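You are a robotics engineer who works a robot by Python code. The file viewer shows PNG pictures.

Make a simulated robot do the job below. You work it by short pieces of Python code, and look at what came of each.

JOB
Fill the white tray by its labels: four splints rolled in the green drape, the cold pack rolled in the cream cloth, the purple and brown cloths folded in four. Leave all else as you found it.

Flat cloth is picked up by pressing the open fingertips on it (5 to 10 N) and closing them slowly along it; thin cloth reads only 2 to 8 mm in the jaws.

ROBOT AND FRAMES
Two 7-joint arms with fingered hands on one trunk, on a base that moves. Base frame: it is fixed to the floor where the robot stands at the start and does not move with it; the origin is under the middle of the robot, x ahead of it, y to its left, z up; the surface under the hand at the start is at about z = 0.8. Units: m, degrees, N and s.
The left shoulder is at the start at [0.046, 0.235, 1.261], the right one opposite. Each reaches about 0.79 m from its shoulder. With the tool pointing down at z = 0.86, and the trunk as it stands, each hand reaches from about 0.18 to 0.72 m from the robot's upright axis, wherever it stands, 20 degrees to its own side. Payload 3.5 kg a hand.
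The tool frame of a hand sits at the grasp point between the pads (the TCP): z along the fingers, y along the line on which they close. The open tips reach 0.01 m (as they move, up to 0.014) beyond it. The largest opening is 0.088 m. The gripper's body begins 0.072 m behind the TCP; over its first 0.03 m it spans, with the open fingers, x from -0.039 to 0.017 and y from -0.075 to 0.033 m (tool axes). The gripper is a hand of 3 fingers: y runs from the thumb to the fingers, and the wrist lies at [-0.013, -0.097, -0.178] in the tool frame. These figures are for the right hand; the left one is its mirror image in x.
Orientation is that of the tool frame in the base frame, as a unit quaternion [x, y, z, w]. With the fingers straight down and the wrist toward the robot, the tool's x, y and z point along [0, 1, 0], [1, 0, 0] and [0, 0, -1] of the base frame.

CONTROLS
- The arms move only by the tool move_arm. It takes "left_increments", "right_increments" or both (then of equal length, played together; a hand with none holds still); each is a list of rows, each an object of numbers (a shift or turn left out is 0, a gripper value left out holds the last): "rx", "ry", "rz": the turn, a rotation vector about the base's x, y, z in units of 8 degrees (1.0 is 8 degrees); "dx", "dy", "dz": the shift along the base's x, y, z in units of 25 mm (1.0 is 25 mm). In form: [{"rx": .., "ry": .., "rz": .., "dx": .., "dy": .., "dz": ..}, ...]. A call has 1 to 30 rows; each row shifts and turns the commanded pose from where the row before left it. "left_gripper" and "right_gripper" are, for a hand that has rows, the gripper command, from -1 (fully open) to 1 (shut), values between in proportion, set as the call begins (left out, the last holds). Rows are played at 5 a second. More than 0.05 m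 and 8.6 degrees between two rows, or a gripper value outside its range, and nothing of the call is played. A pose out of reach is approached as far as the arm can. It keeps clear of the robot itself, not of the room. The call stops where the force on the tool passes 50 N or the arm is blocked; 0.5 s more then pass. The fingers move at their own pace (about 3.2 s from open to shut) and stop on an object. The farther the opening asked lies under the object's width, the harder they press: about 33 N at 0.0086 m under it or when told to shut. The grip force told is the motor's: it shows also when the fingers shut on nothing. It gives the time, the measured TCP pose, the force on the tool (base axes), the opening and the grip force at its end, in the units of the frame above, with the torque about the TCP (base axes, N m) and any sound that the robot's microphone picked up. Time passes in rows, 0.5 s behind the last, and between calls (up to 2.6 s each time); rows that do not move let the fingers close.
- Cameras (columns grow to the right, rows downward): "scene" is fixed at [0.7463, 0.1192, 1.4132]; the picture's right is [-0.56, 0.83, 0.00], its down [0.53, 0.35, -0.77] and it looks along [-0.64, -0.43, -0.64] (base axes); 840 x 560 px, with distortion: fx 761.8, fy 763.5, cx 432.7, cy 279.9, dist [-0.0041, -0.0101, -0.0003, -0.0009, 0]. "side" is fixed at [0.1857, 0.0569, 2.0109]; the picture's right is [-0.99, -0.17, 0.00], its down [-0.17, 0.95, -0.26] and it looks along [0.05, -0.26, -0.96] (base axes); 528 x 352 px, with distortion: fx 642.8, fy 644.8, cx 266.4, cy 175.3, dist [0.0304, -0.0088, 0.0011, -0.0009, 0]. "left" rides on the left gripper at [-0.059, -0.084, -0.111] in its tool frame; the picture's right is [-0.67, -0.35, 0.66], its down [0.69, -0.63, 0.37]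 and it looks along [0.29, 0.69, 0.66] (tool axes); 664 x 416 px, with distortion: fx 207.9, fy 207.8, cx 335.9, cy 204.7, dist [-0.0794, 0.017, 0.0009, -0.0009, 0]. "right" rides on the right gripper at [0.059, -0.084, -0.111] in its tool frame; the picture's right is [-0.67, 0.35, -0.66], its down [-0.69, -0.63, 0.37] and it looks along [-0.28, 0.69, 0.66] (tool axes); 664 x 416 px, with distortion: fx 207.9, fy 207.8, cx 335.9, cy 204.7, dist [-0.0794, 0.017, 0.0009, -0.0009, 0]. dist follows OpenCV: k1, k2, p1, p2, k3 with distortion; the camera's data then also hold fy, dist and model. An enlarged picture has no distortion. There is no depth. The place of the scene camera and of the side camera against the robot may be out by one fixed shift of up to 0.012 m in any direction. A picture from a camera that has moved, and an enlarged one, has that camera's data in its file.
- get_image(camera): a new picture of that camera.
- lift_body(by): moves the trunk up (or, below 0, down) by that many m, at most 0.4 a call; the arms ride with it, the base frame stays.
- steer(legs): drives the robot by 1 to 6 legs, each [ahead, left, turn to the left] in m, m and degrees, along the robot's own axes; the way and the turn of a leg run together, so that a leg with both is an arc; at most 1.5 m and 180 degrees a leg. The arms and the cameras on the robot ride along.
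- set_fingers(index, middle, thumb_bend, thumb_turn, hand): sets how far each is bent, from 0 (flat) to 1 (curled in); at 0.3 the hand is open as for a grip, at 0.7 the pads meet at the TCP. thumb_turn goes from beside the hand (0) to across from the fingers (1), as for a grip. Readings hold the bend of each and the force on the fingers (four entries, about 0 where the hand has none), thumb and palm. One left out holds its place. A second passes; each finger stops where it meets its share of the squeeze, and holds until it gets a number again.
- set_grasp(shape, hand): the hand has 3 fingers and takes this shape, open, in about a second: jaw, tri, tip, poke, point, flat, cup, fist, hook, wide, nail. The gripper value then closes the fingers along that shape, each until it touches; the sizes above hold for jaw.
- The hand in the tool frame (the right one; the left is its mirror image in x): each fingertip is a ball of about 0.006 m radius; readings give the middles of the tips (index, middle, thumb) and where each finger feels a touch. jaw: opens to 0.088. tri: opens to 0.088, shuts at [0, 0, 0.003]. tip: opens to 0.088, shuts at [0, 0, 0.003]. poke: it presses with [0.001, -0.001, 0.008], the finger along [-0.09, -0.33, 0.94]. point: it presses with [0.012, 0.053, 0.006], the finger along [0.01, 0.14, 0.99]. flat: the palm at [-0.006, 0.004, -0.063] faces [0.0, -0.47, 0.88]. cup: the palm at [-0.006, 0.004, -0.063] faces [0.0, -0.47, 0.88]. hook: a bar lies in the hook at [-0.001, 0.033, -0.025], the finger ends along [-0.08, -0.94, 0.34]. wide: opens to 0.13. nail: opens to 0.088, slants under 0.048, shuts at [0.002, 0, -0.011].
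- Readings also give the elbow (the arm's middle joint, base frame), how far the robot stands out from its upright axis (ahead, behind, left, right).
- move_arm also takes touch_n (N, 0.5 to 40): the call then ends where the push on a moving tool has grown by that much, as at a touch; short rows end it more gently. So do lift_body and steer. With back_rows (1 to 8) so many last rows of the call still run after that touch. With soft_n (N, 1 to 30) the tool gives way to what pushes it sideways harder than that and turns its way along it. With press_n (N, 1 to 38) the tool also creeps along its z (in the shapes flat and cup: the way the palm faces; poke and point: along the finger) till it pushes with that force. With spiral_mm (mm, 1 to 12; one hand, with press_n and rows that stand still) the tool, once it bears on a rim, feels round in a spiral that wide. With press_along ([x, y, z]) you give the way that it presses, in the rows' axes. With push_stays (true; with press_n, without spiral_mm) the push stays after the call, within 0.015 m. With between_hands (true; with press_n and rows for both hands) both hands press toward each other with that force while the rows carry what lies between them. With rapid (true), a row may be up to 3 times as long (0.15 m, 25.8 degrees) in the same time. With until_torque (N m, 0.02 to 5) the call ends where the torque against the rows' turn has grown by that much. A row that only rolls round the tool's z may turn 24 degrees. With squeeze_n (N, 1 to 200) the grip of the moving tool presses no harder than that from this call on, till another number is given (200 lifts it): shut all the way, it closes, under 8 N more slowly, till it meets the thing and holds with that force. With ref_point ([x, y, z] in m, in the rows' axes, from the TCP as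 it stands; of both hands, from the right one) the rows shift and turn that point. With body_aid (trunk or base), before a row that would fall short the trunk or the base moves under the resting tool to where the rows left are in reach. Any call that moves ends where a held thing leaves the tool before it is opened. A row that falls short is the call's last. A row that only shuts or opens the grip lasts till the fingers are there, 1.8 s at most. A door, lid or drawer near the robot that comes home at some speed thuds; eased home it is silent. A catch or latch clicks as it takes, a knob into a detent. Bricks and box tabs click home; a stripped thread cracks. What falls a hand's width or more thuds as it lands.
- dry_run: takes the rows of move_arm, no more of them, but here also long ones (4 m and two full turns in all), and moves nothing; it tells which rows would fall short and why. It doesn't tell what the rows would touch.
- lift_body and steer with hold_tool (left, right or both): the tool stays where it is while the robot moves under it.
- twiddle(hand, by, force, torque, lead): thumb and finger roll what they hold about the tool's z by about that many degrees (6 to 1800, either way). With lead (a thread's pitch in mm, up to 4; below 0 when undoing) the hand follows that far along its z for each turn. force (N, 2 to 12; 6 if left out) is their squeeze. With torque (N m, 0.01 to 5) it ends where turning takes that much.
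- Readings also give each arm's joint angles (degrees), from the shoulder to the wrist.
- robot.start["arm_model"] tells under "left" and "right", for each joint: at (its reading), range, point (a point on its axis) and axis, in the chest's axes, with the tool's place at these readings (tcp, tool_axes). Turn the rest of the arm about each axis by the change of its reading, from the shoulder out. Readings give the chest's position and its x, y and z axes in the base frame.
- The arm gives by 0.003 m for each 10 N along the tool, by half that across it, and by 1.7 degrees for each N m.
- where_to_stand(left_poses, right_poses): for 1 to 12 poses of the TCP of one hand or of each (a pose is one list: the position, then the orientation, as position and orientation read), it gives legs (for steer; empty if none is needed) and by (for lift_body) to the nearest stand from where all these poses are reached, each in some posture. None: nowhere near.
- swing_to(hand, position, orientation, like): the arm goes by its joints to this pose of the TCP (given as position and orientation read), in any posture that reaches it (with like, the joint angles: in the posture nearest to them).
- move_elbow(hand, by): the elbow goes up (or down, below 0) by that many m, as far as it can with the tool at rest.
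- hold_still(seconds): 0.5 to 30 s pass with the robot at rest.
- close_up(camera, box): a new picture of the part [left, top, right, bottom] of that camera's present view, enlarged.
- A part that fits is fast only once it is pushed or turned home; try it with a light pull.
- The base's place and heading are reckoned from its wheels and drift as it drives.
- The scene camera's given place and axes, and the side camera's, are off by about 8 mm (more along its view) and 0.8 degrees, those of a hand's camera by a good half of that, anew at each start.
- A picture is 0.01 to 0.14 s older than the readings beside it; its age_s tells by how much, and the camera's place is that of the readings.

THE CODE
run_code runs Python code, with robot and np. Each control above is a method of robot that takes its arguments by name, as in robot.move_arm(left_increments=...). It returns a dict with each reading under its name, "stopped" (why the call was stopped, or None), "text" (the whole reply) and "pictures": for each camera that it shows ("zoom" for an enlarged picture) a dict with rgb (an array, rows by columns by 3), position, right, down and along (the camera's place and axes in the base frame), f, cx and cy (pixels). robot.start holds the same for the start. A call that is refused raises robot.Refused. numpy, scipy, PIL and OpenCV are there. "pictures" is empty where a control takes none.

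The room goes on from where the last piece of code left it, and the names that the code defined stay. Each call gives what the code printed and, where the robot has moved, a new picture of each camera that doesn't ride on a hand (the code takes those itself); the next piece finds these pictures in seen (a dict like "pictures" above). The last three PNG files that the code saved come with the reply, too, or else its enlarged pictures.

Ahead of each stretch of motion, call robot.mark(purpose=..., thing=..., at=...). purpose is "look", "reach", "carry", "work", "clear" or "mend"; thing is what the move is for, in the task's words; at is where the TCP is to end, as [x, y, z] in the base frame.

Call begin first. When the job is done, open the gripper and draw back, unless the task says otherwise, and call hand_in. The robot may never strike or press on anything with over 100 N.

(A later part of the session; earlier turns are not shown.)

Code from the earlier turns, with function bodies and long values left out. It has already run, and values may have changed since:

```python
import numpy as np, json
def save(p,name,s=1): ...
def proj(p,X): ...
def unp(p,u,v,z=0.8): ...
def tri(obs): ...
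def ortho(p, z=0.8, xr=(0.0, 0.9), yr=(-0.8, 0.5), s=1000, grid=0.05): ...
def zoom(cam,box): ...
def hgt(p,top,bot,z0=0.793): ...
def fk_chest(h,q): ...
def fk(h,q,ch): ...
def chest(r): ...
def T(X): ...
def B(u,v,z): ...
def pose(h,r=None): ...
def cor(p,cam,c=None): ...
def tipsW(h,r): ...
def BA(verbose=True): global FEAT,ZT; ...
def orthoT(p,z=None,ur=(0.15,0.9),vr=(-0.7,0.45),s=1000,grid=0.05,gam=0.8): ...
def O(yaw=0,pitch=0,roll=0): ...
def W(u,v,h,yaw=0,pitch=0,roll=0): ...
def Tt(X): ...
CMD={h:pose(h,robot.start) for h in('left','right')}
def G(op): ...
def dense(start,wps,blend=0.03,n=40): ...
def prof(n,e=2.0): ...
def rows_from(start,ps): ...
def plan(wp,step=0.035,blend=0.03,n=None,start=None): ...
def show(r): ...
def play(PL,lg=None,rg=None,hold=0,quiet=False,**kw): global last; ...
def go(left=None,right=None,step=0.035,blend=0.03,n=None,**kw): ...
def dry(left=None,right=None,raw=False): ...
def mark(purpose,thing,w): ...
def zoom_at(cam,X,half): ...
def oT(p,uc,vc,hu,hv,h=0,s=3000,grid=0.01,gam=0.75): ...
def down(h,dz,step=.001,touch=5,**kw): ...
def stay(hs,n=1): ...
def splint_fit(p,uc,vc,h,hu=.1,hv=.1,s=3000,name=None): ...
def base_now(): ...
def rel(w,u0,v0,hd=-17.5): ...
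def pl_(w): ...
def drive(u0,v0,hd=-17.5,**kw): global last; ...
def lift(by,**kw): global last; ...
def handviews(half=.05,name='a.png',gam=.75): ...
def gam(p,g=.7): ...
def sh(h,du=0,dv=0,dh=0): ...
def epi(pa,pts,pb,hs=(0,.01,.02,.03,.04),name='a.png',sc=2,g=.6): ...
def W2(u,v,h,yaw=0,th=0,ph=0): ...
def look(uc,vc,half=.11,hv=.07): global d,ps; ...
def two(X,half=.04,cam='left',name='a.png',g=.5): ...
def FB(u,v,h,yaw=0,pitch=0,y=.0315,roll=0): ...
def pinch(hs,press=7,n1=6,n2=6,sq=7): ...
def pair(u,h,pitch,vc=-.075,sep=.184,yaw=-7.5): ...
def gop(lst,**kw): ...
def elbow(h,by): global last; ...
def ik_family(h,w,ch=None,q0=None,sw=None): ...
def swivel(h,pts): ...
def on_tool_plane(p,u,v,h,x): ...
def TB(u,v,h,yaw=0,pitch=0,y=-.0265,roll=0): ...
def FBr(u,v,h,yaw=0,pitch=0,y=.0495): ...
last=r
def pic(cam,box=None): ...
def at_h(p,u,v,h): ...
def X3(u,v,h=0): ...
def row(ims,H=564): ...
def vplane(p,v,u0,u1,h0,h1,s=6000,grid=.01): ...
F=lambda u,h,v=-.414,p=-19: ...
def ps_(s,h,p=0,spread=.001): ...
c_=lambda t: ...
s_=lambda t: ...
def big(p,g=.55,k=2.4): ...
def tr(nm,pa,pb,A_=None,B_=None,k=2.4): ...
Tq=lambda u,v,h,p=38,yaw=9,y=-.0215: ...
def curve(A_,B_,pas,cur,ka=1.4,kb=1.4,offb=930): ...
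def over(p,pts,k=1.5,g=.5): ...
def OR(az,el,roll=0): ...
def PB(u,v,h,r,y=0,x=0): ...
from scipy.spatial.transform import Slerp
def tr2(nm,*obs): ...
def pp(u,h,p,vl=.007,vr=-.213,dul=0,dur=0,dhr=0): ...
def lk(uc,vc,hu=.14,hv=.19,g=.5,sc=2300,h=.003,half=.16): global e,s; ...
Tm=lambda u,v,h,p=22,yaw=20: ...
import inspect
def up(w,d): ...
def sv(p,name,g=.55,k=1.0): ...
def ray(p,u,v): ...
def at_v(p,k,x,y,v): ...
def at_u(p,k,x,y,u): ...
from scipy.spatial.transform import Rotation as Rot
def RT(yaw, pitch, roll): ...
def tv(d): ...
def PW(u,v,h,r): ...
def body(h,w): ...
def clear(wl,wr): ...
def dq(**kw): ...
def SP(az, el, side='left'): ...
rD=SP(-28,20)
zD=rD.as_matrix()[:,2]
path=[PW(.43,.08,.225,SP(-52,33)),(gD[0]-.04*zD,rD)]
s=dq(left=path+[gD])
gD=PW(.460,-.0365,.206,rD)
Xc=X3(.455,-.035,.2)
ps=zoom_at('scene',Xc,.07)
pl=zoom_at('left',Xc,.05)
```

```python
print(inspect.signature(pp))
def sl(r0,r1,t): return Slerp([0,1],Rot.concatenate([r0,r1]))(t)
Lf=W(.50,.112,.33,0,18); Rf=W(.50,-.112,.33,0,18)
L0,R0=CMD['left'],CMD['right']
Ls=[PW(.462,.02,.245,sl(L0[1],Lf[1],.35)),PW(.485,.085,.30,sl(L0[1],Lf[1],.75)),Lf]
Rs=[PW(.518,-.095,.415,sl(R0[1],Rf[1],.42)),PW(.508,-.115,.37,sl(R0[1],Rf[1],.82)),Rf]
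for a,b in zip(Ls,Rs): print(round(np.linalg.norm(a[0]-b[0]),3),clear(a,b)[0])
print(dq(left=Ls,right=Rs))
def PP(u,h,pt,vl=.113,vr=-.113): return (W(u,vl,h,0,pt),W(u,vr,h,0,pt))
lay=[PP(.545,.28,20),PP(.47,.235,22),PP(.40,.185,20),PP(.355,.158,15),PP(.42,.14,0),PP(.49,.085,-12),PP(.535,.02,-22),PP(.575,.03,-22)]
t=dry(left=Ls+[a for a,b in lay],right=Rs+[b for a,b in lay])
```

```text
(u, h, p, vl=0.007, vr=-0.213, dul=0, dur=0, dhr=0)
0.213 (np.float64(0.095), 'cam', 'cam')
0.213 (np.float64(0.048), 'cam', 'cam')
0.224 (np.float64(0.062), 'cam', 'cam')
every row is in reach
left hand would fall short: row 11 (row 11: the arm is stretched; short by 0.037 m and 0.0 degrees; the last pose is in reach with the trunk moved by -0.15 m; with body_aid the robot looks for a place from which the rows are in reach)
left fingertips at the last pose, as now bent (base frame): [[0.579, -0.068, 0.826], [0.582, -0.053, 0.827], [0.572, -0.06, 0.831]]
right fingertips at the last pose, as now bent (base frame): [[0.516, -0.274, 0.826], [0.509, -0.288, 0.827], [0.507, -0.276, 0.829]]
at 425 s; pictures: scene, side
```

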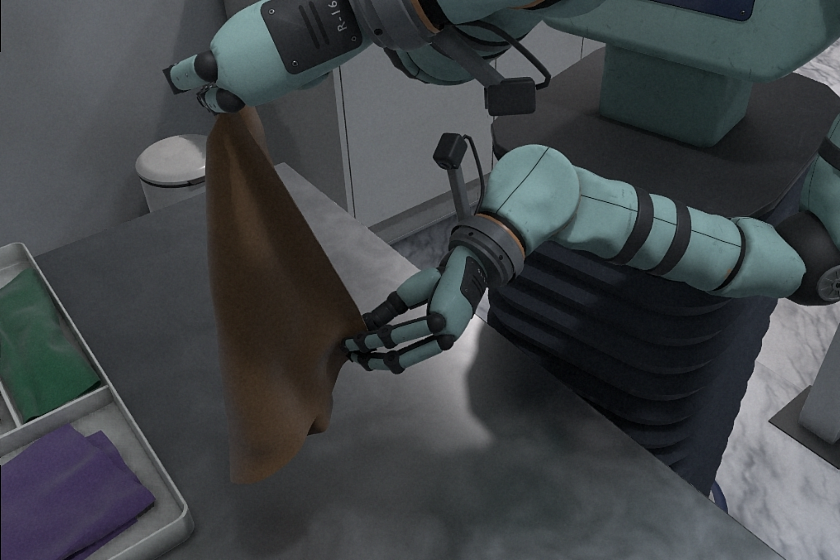

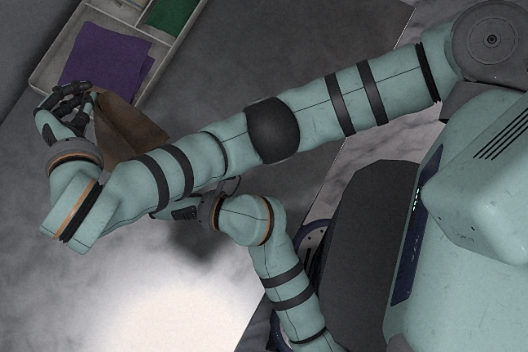

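```python
mark('work','brown cloth',Rf)
go(left=Ls,right=Rs,step=.014,blend=.03,hold=2)
Xc=X3(.50,0,.2)
ps=zoom_at('scene',Xc,.22); pd=zoom_at('side',X3(.5,0,.25),.17); pl=pic('left')
sv(ps,'a.png',.5,1.3); sv(pd,'b.png',.5,2); sv(pl,'c.png',.5,2)
```

```text
t=433.8 stopped=None
 l uvh=[0.5005 0.1115 0.3289] ypr=[ 0.  18.4 -0.1] F=[-1.7 -2.3 -0.1] op=0.0000 gf=7.0 ff=[0.1, 0.1, 0.0, 0.1, 0.1, 0.0] q=[ 50  37 -31 113  57 -99  74]
 r uvh=[ 0.4997 -0.112   0.33  ] ypr=[-0.1 17.7  0.3] F=[ 0.7 -0.7 -0.1] op=0.0000 gf=7.0 ff=[0.0, 0.1, 0.1, 0.0, 0.0, 0.1] q=[  43    8  -22  119   42 -142   92]
at 434 s; pictures: scene, side, a.png, b.png, c.png
```

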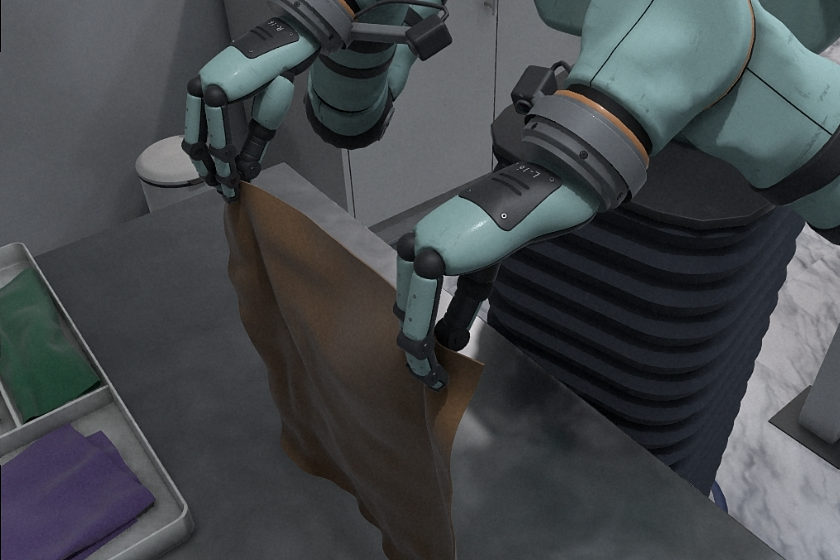

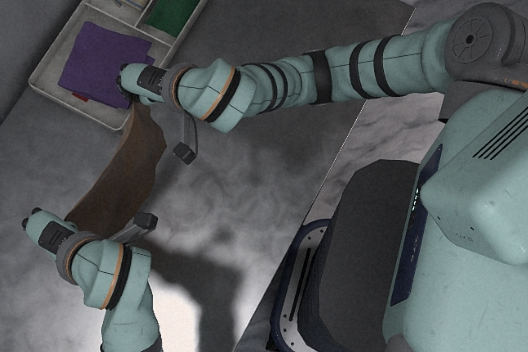

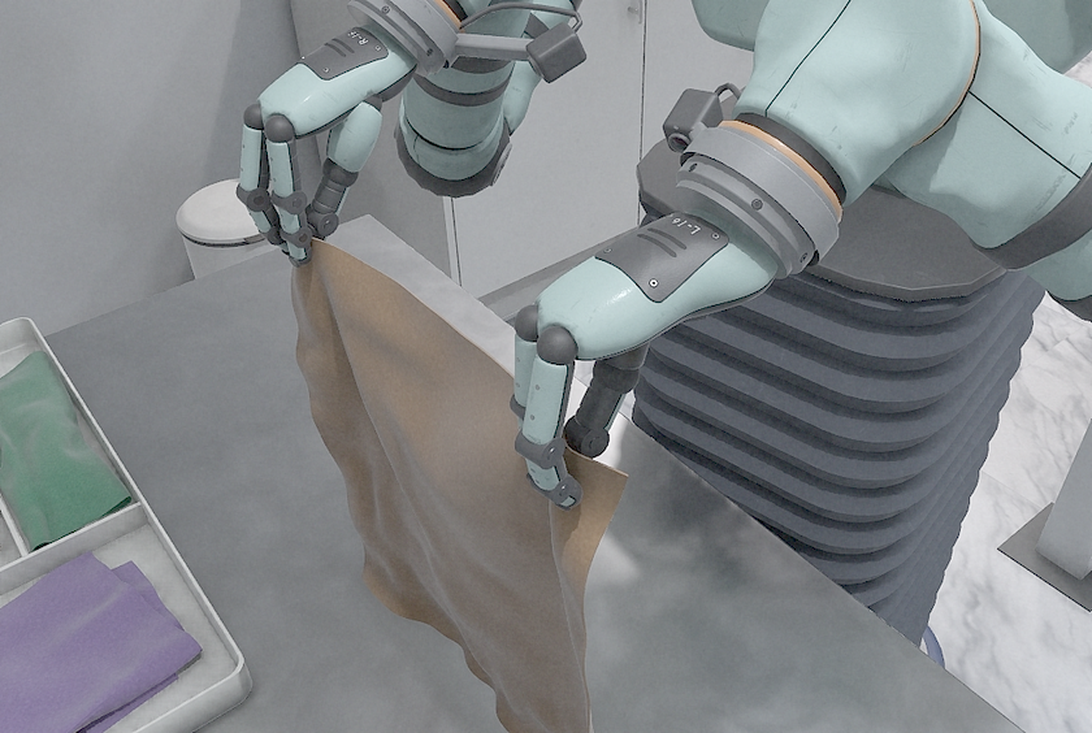

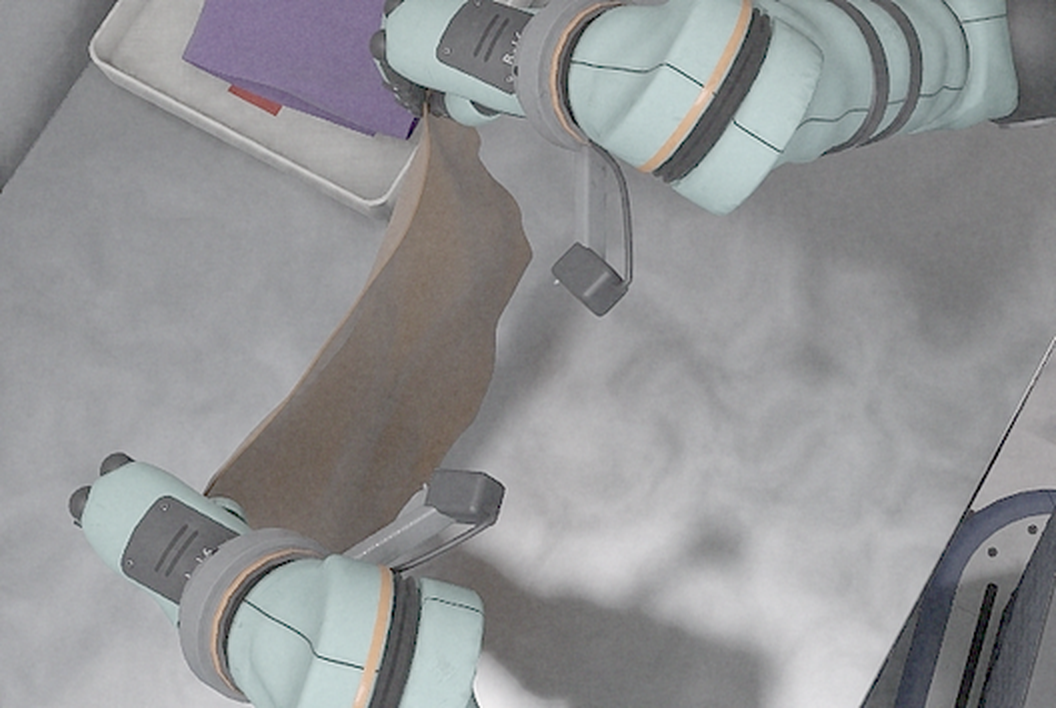

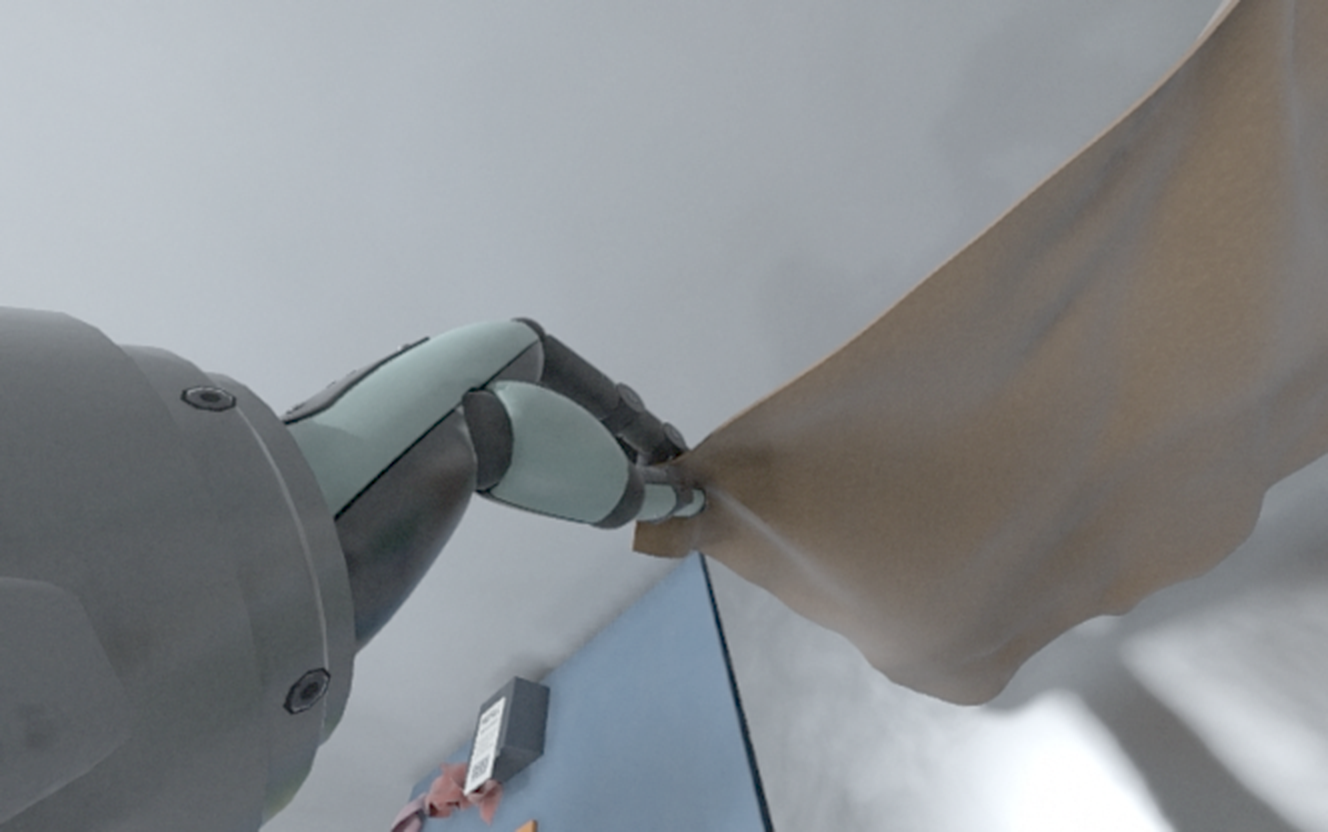

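```python
pl=zoom_at('left',X3(.50,.02,.06),.2); pr=zoom_at('right',X3(.50,-.02,.06),.2); ps=pic('scene',[200,380,470,560])
sv(pl,'a.png',.5,1.6); sv(pr,'b.png',.5,1.6); sv(ps,'c.png',.5,1.3)
```

```text
at 434 s; pictures: a.png, b.png, c.png
```

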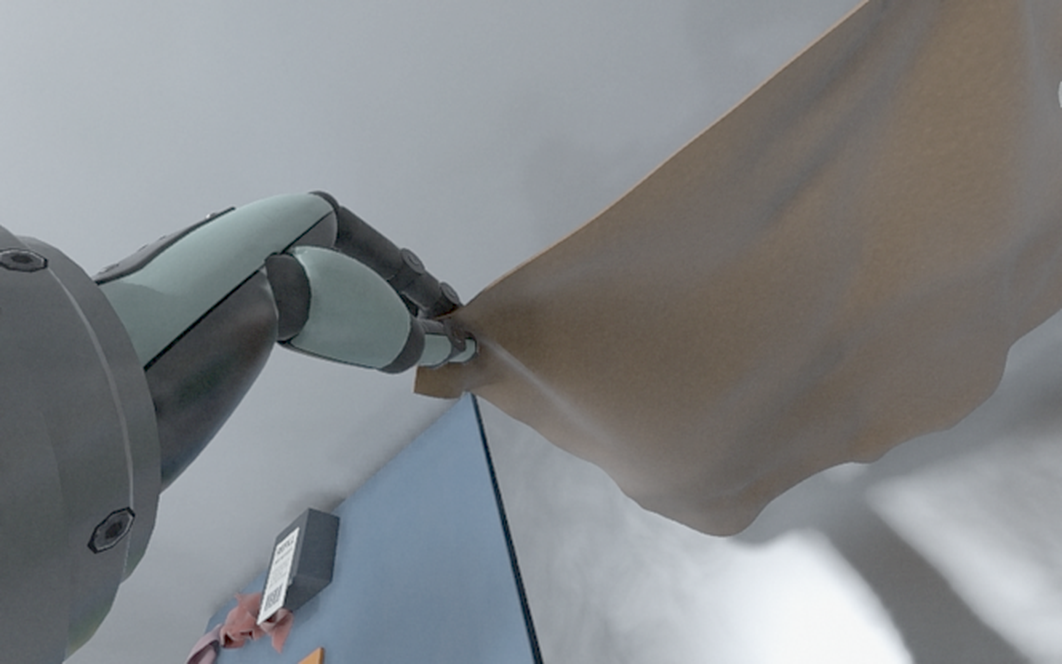

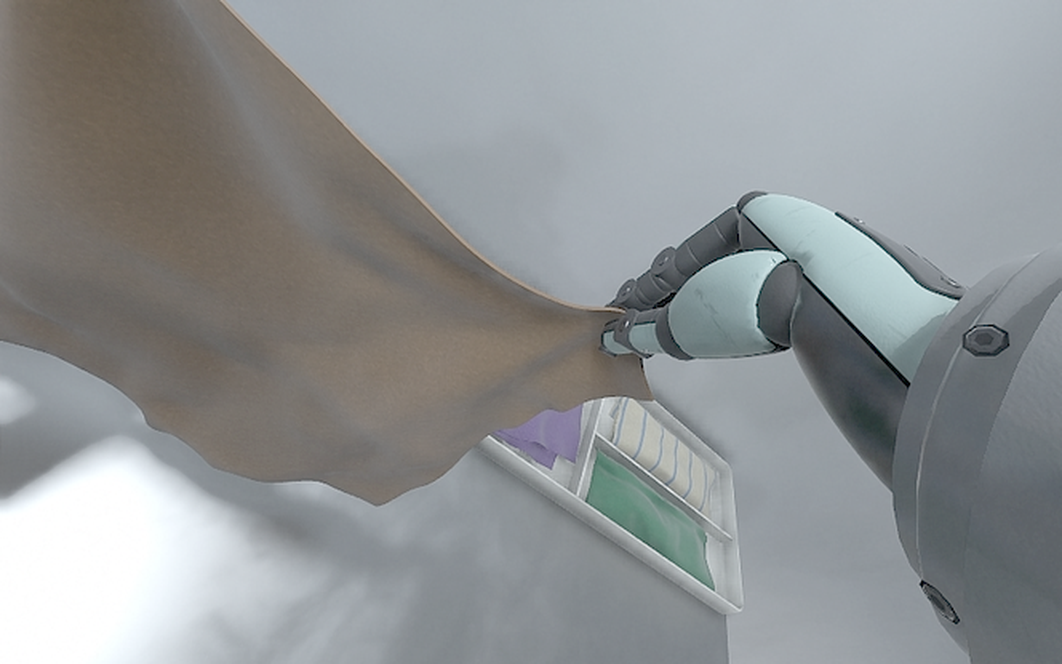

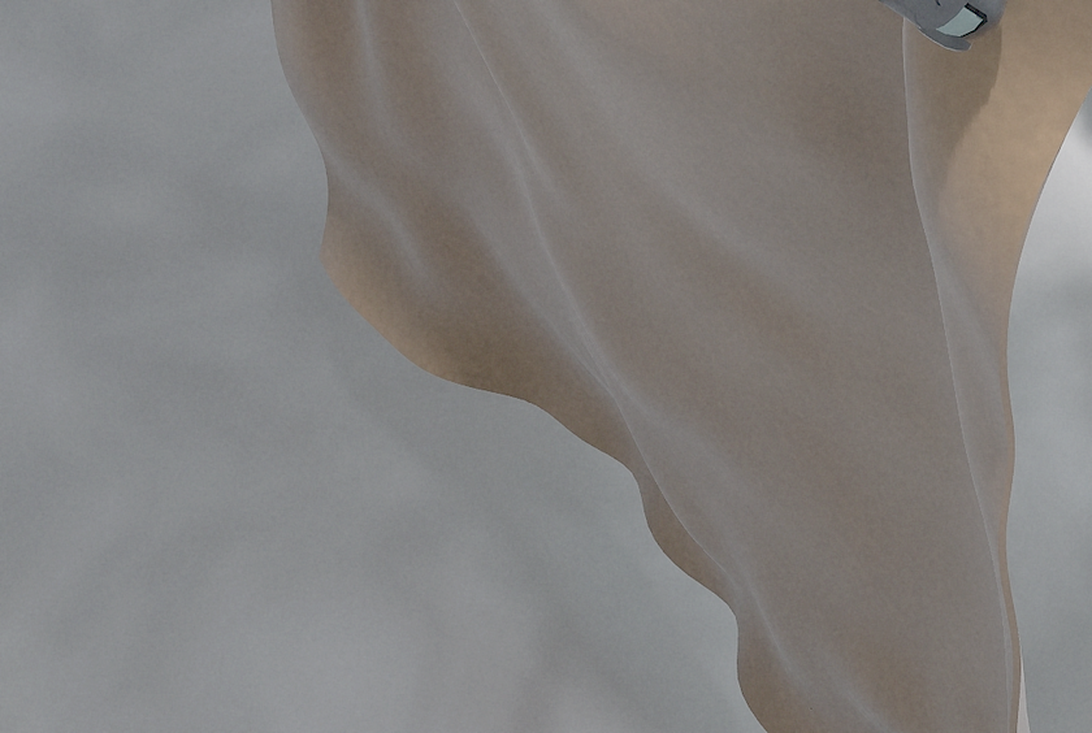

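```python
tr2('B low right',(pr,1.6,378,505),(ps,1.3,322,262))
print('lower edge'); curve(pd,ps,[(531,255),(515,292),(497,325),(494,370),(478,415),(450,452)],[(322,262),(370,330),(420,370),(480,390),(535,403),(590,440),(635,475),(650,530),(690,575),(735,608),(738,680),(768,733)],2,1.3,0)
for xy in [(640,507),(600,465),(725,536),(770,500),(830,467)]: print(xy,at_u(pl,1.6,*xy,.50).round(3),at_h(pl,xy[0]/1.6,xy[1]/1.6,.05).round(3))
psA=zoom_at('scene',X3(.5,.115,.335),.04); plA=zoom_at('left',X3(.5,.115,.335),.035); prA=zoom_at('right',X3(.5,-.115,.335),.035)
sv(psA,'a.png',.5,1.3); sv(plA,'b.png',.5,1.6); sv(prA,'c.png',.5,1.6)
```

```text
B low right [ 0.5085 -0.1255  0.0358] [0.0008 0.0008]
lower edge
(531, 255) [322. 262.] [ 0.5092 -0.1269  0.0356] [0.0022 0.0022]
(515, 292) [365. 323.] [ 0.5084 -0.1046  0.0334] [0.0001 0.0001]
(497, 325) [423. 371.] [ 0.5062 -0.0813  0.0377] [0. 0.]
(494, 370) [529. 402.] [ 0.493  -0.0565  0.0411] [0.0002 0.0002]
(478, 415) [621. 464.] [ 0.487  -0.0287  0.0431] [0.0002 0.0002]
(450, 452) [677. 561.] [ 0.4905 -0.0023  0.0409] [0. 0.]
(640, 507) [0.5   0.145 0.123] [0.53  0.168 0.05 ]
(600, 465) [0.5   0.132 0.191] [0.576 0.182 0.05 ]
(725, 536) [0.5   0.132 0.01 ] [0.488 0.124 0.05 ]
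(770, 500) [0.5   0.085 0.028] [0.493 0.084 0.05 ]
(830, 467) [0.5   0.039 0.026] [0.493 0.04  0.05 ]
at 434 s; pictures: a.png, b.png, c.png
```

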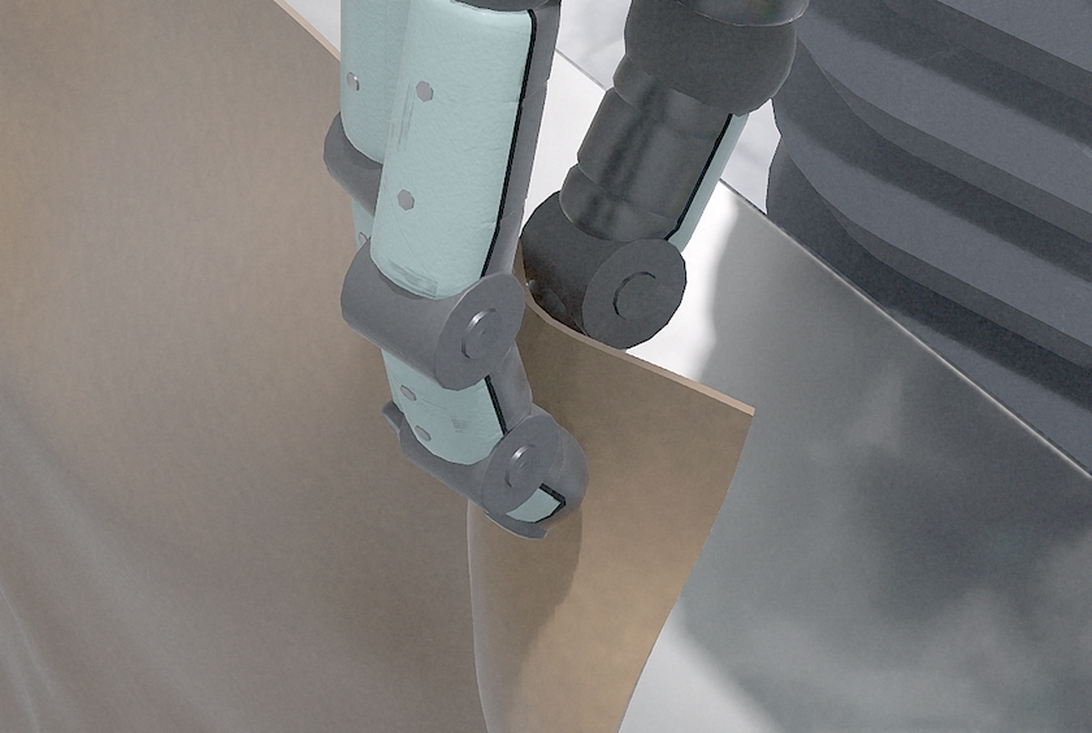

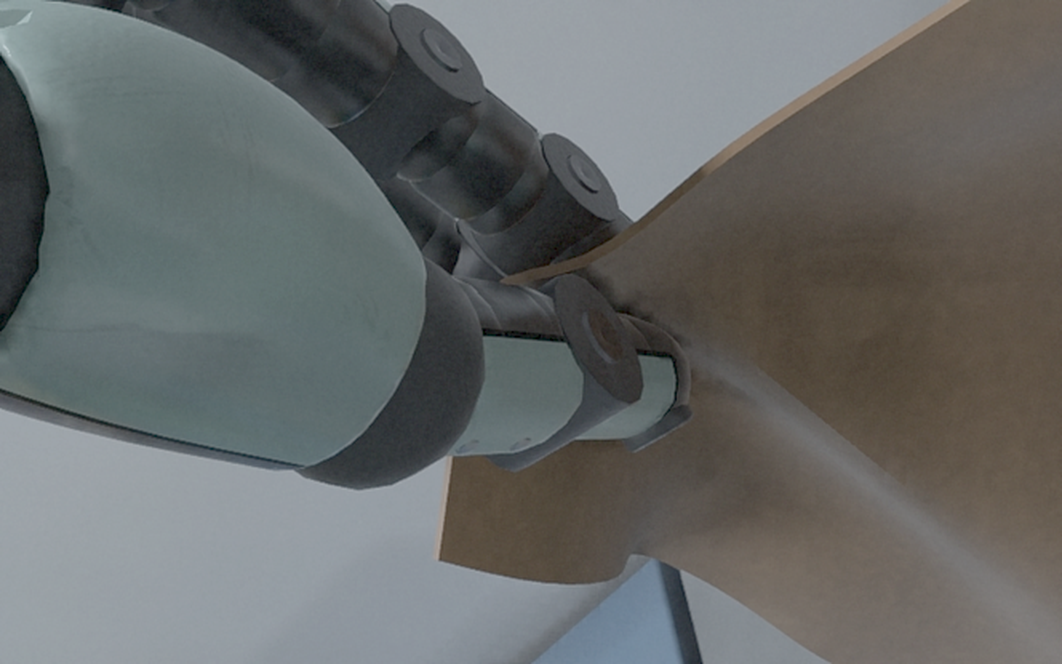

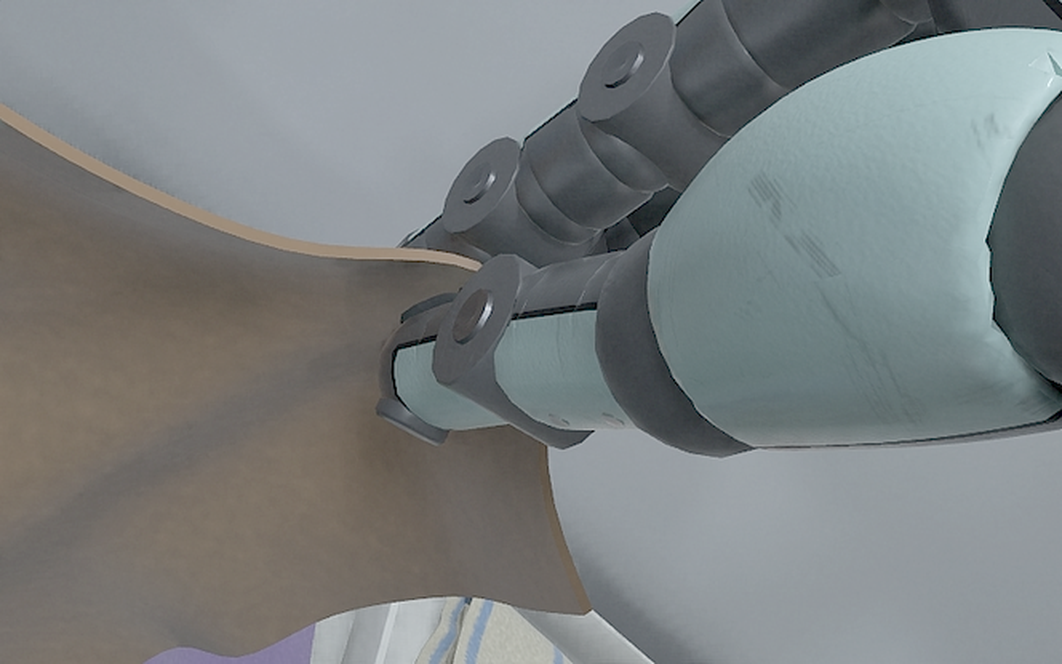

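```python
tr2('D corner',(psA,1.3,753,412),(plA,1.6,441,560))
def PP(u,h,pt,vl=.1135,vr=-.1135): return (W(u,vl,h,0,pt),W(u,vr,h,0,pt))
lay=[PP(.552,.315,20),PP(.552,.290,20),PP(.505,.262,21),PP(.45,.226,21),PP(.40,.19,18),PP(.358,.162,12)]
s=dq(left=[a for a,b in lay],right=[b for a,b in lay]); print(s)
if 'every row' in s:
    mark('work','brown cloth',lay[-1][1])
    gop(lay,step=.018,blend=.012)
    lk(.45,0.0,hu=.14,hv=.2)
```

```text
D corner [0.4851 0.1338 0.3331] [0.0011 0.0011]
every row is in reach
t=438.8 stopped=None
 l uvh=[0.3577 0.114  0.1624] ypr=[-0.1 11.8  0.2] F=[-0.3 -1.8  0.9] op=0.0000 gf=7.2 ff=[0.0, 0.1, 0.0, 0.0, 0.0, 0.0] q=[ 20  43 -39 131  36 -90  77]
 r uvh=[ 0.3583 -0.1128  0.1624] ypr=[ 0.2 12.3 -0.2] F=[ 0.4 -0.7 -0.3] op=0.0000 gf=7.2 ff=[0.2, 0.0, 0.0, 0.1, 0.0, 0.1] q=[  16   14  -49  129   20 -131  103]
at 439 s; pictures: scene, side, a.png, b.png, c.png
```

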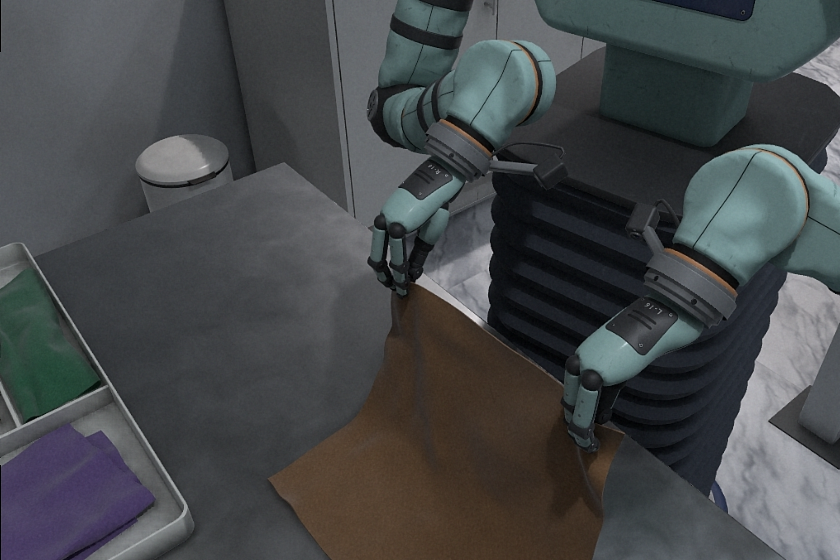

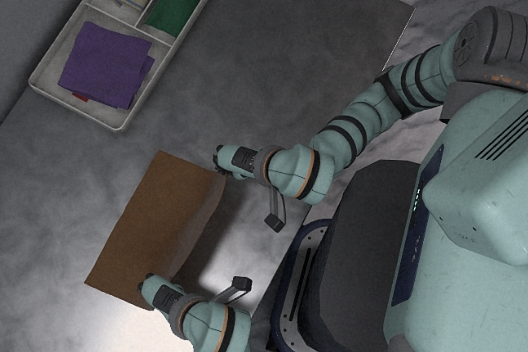

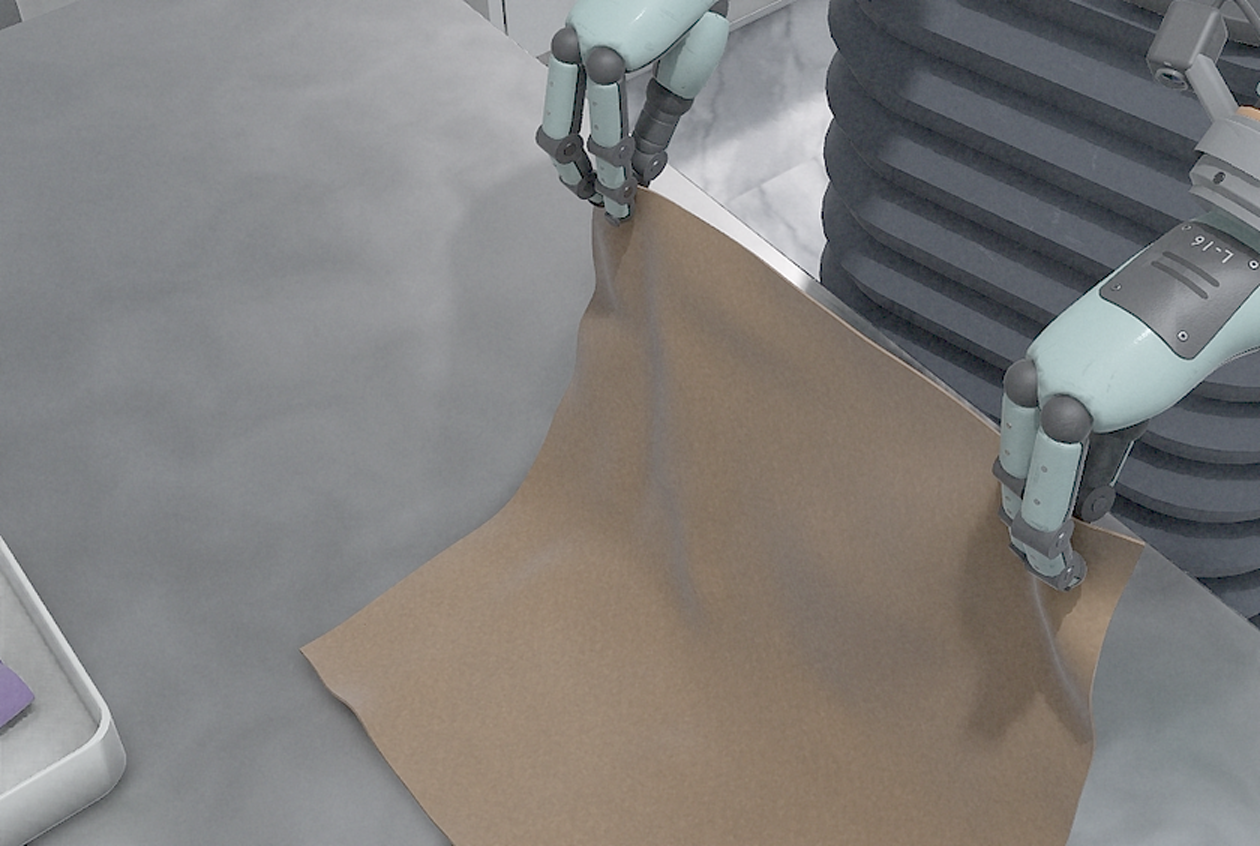

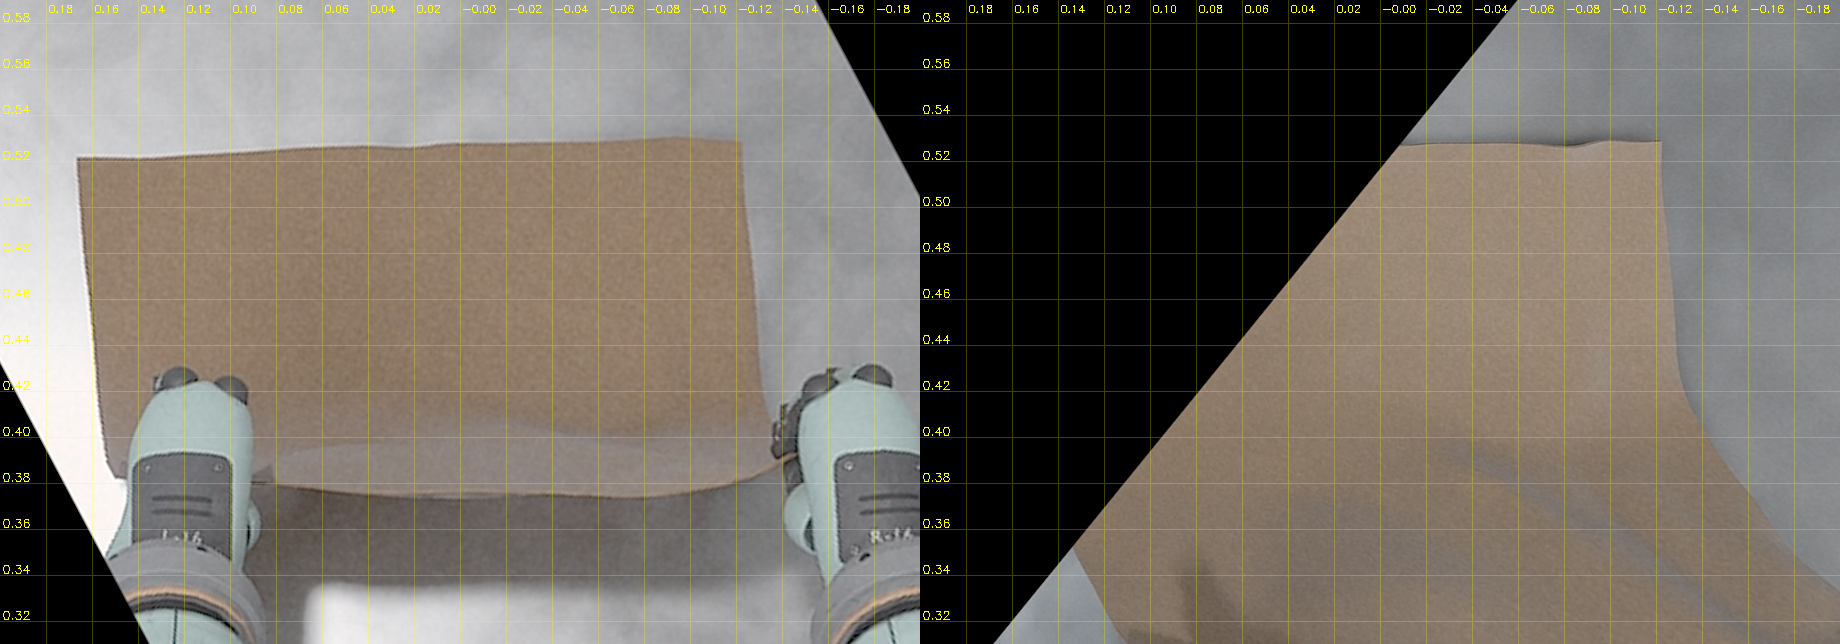

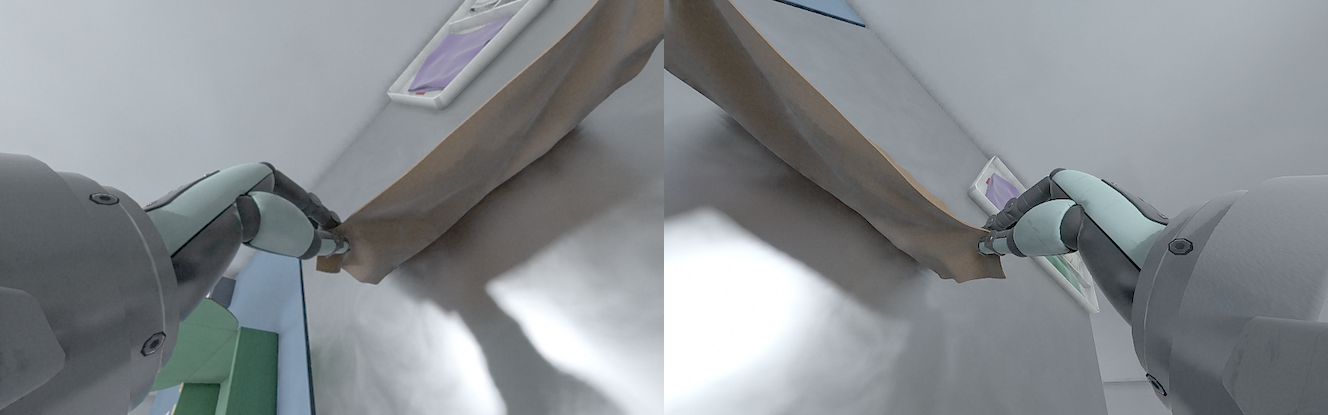

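```python
def P2(u,h,pt,dv,du=.004): return (W(u-du,.1135+dv+.0005,h,1,pt),W(u+du,-.1135+dv,h,1,pt))
arc=[P2(.395,.140,2,.008,.001),P2(.445,.108,-8,.016,.002),P2(.487,.062,-16,.022,.003),P2(.512,.020,-22,.024)]
out=[P2(.525,.020,-22,.024),P2(.545,.028,-18,.024),P2(.555,.06,-10,.024)]
s=dq(left=[a for a,b in arc+out],right=[b for a,b in arc+out]); print(s)
if 'every row' in dq(left=[a for a,b in arc],right=[b for a,b in arc]):
    mark('work','brown cloth',arc[-1][1])
    gop(arc,step=.016,blend=.012)
    lk(.45,0.02,hu=.12,hv=.19)
```

```text
every row is in reach
t=442.7 stopped=None
 l uvh=[0.5077 0.1374 0.0196] ypr=[  0.7 -21.8  -0. ] F=[-1.4 -1.8  0.9] op=0.0000 gf=7.0 ff=[0.0, 0.0, 0.0, 0.0, 0.0, 0.0] q=[ 52  18 -43  48  64 -77  41]
 r uvh=[ 0.5163 -0.0901  0.0197] ypr=[  1.  -21.8   0.1] F=[-1.8  0.2 -0.4] op=0.0000 gf=7.8 ff=[0.0, 0.0, 0.0, 0.0, 0.0, 0.0] q=[ 44  11 -36  60  50 -93  76]
at 443 s; pictures: scene, side, a.png, b.png, c.png
```

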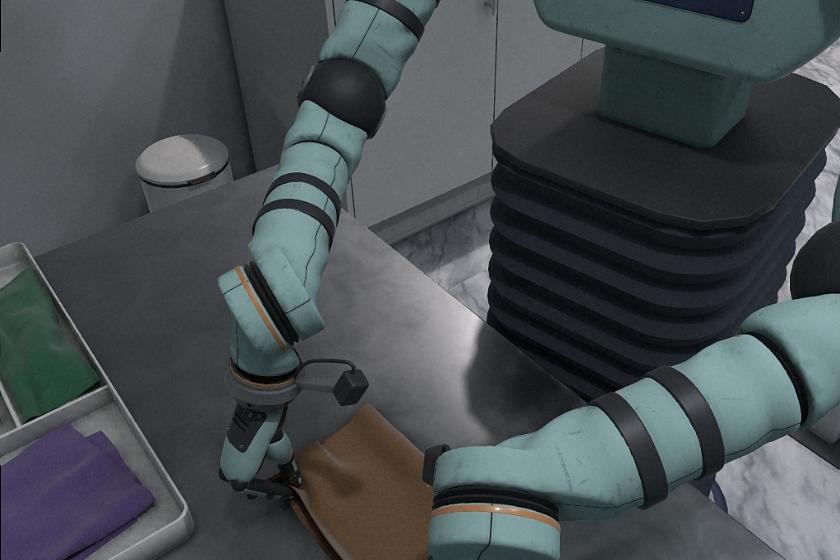

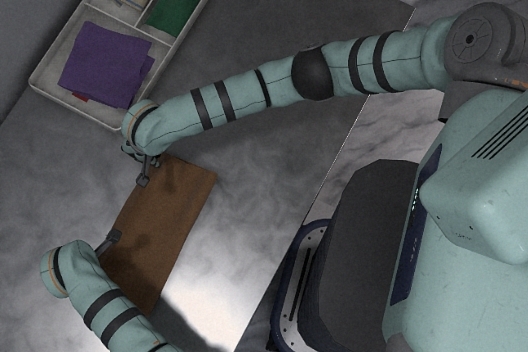

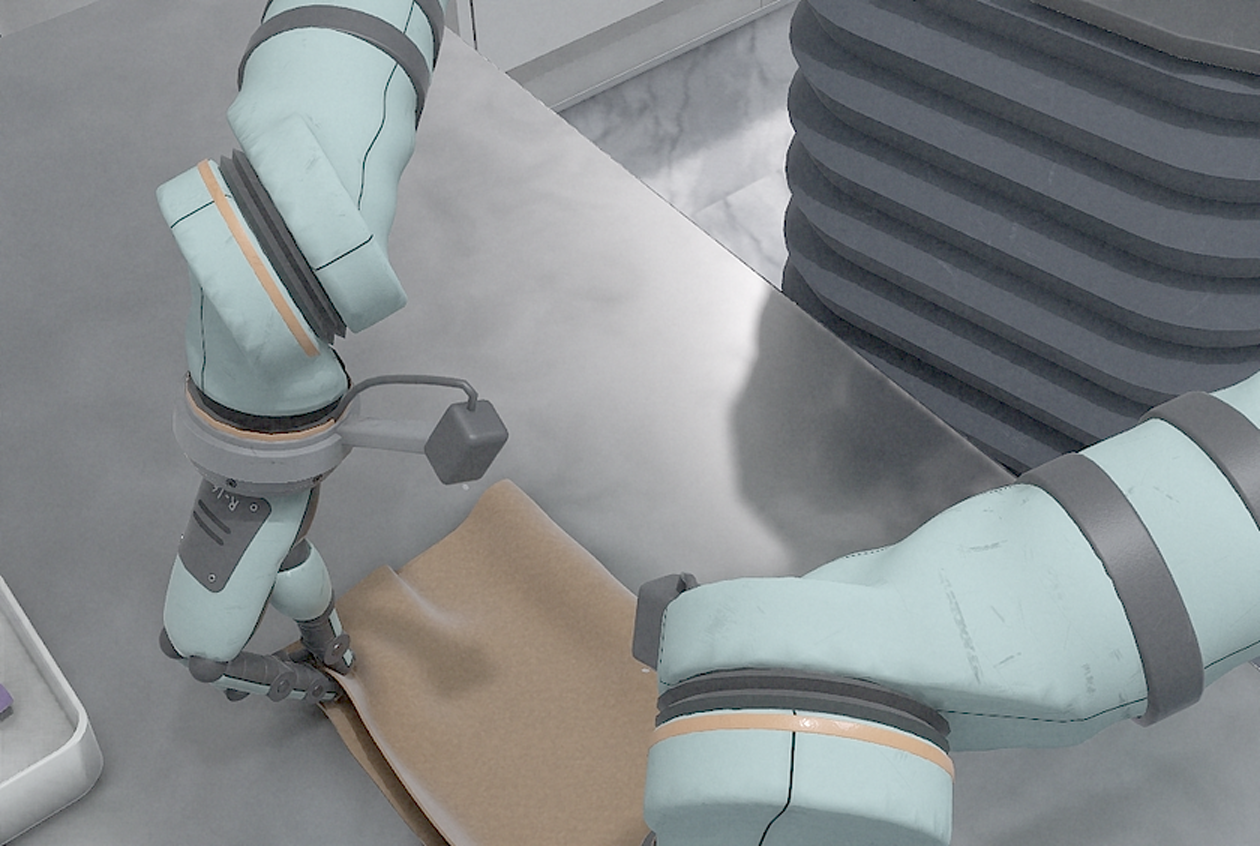

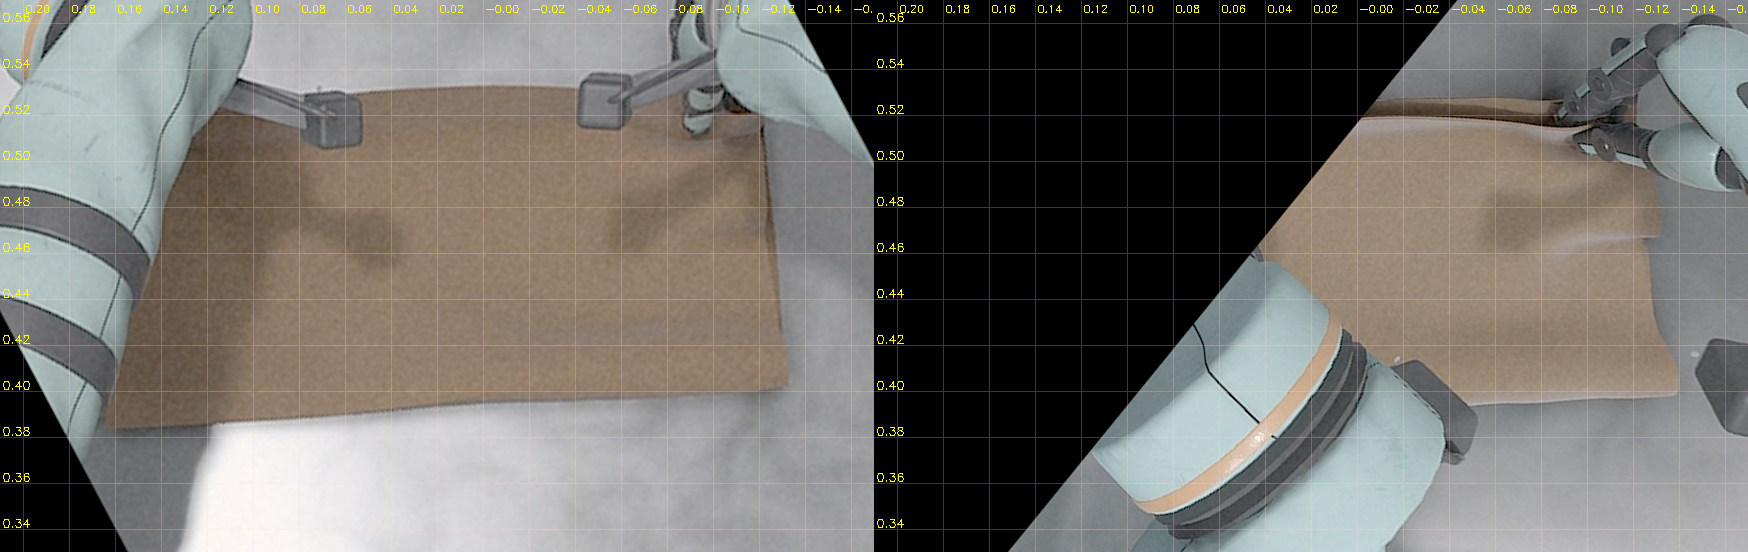

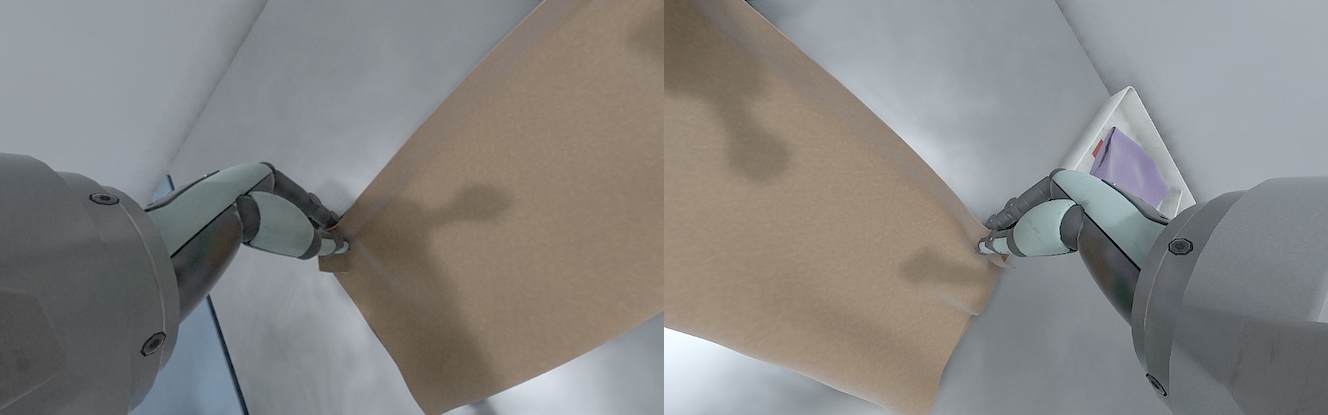

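```python
mark('clear','brown cloth',P2(.555,.06,-10,.024)[1])
seq=[P2(.513,.020,-22,.024),P2(.514,.020,-22,.024),P2(.516,.020,-22,.024),P2(.520,.020,-22,.024),P2(.526,.020,-22,.024),P2(.534,.022,-21,.024),P2(.544,.027,-18,.024),P2(.552,.04,-14,.024),P2(.555,.06,-10,.024)]
play({'left':[a for a,b in seq],'right':[b for a,b in seq]},lg=G(.014),rg=G(.014),quiet=True)
Lp=[W(.535,.17,.11,-3,3),W(.47,.25,.15,-8,14)]
Rp=[W(.535,-.07,.10,15,-4),W(.47,-.02,.11,55,0)]
s=dq(left=Lp,right=Rp); print(s,[clear(a,b)[0] for a,b in zip(Lp,Rp)])
if 'every row' in s:
    mark('reach','brown cloth',W(.46,.02,.012,90,0))
    go(left=Lp,right=Rp,step=.025,blend=.03,rg=G(.046))
    lk(.46,0.02,hu=.11,hv=.19)
```

```text
every row is in reach [(np.float64(0.105), 'cam', 'cam'), (np.float64(0.212), 'knuckle', 'knuckle')]
t=449.8 stopped=None
 l uvh=[0.4699 0.2499 0.1496] ypr=[-8.1 14.   0. ] F=[-0.1 -1.3  1.3] op=0.0143 gf=0.1 ff=[0.1, 0.1, 0.0, 0.0, 0.1, 0.0] q=[ 29  54 -34  99  55 -50  36]
 r uvh=[ 0.4698 -0.0194  0.1096] ypr=[54.9 -0.1  0.1] F=[0.5 0.7 0.6] op=0.0451 gf=0.0 ff=[0.0, 0.0, 0.1, 0.0, 0.1, 0.1] q=[ 43  23 -47  90  58 -74  35]
at 450 s; pictures: scene, side, a.png, b.png, c.png
```

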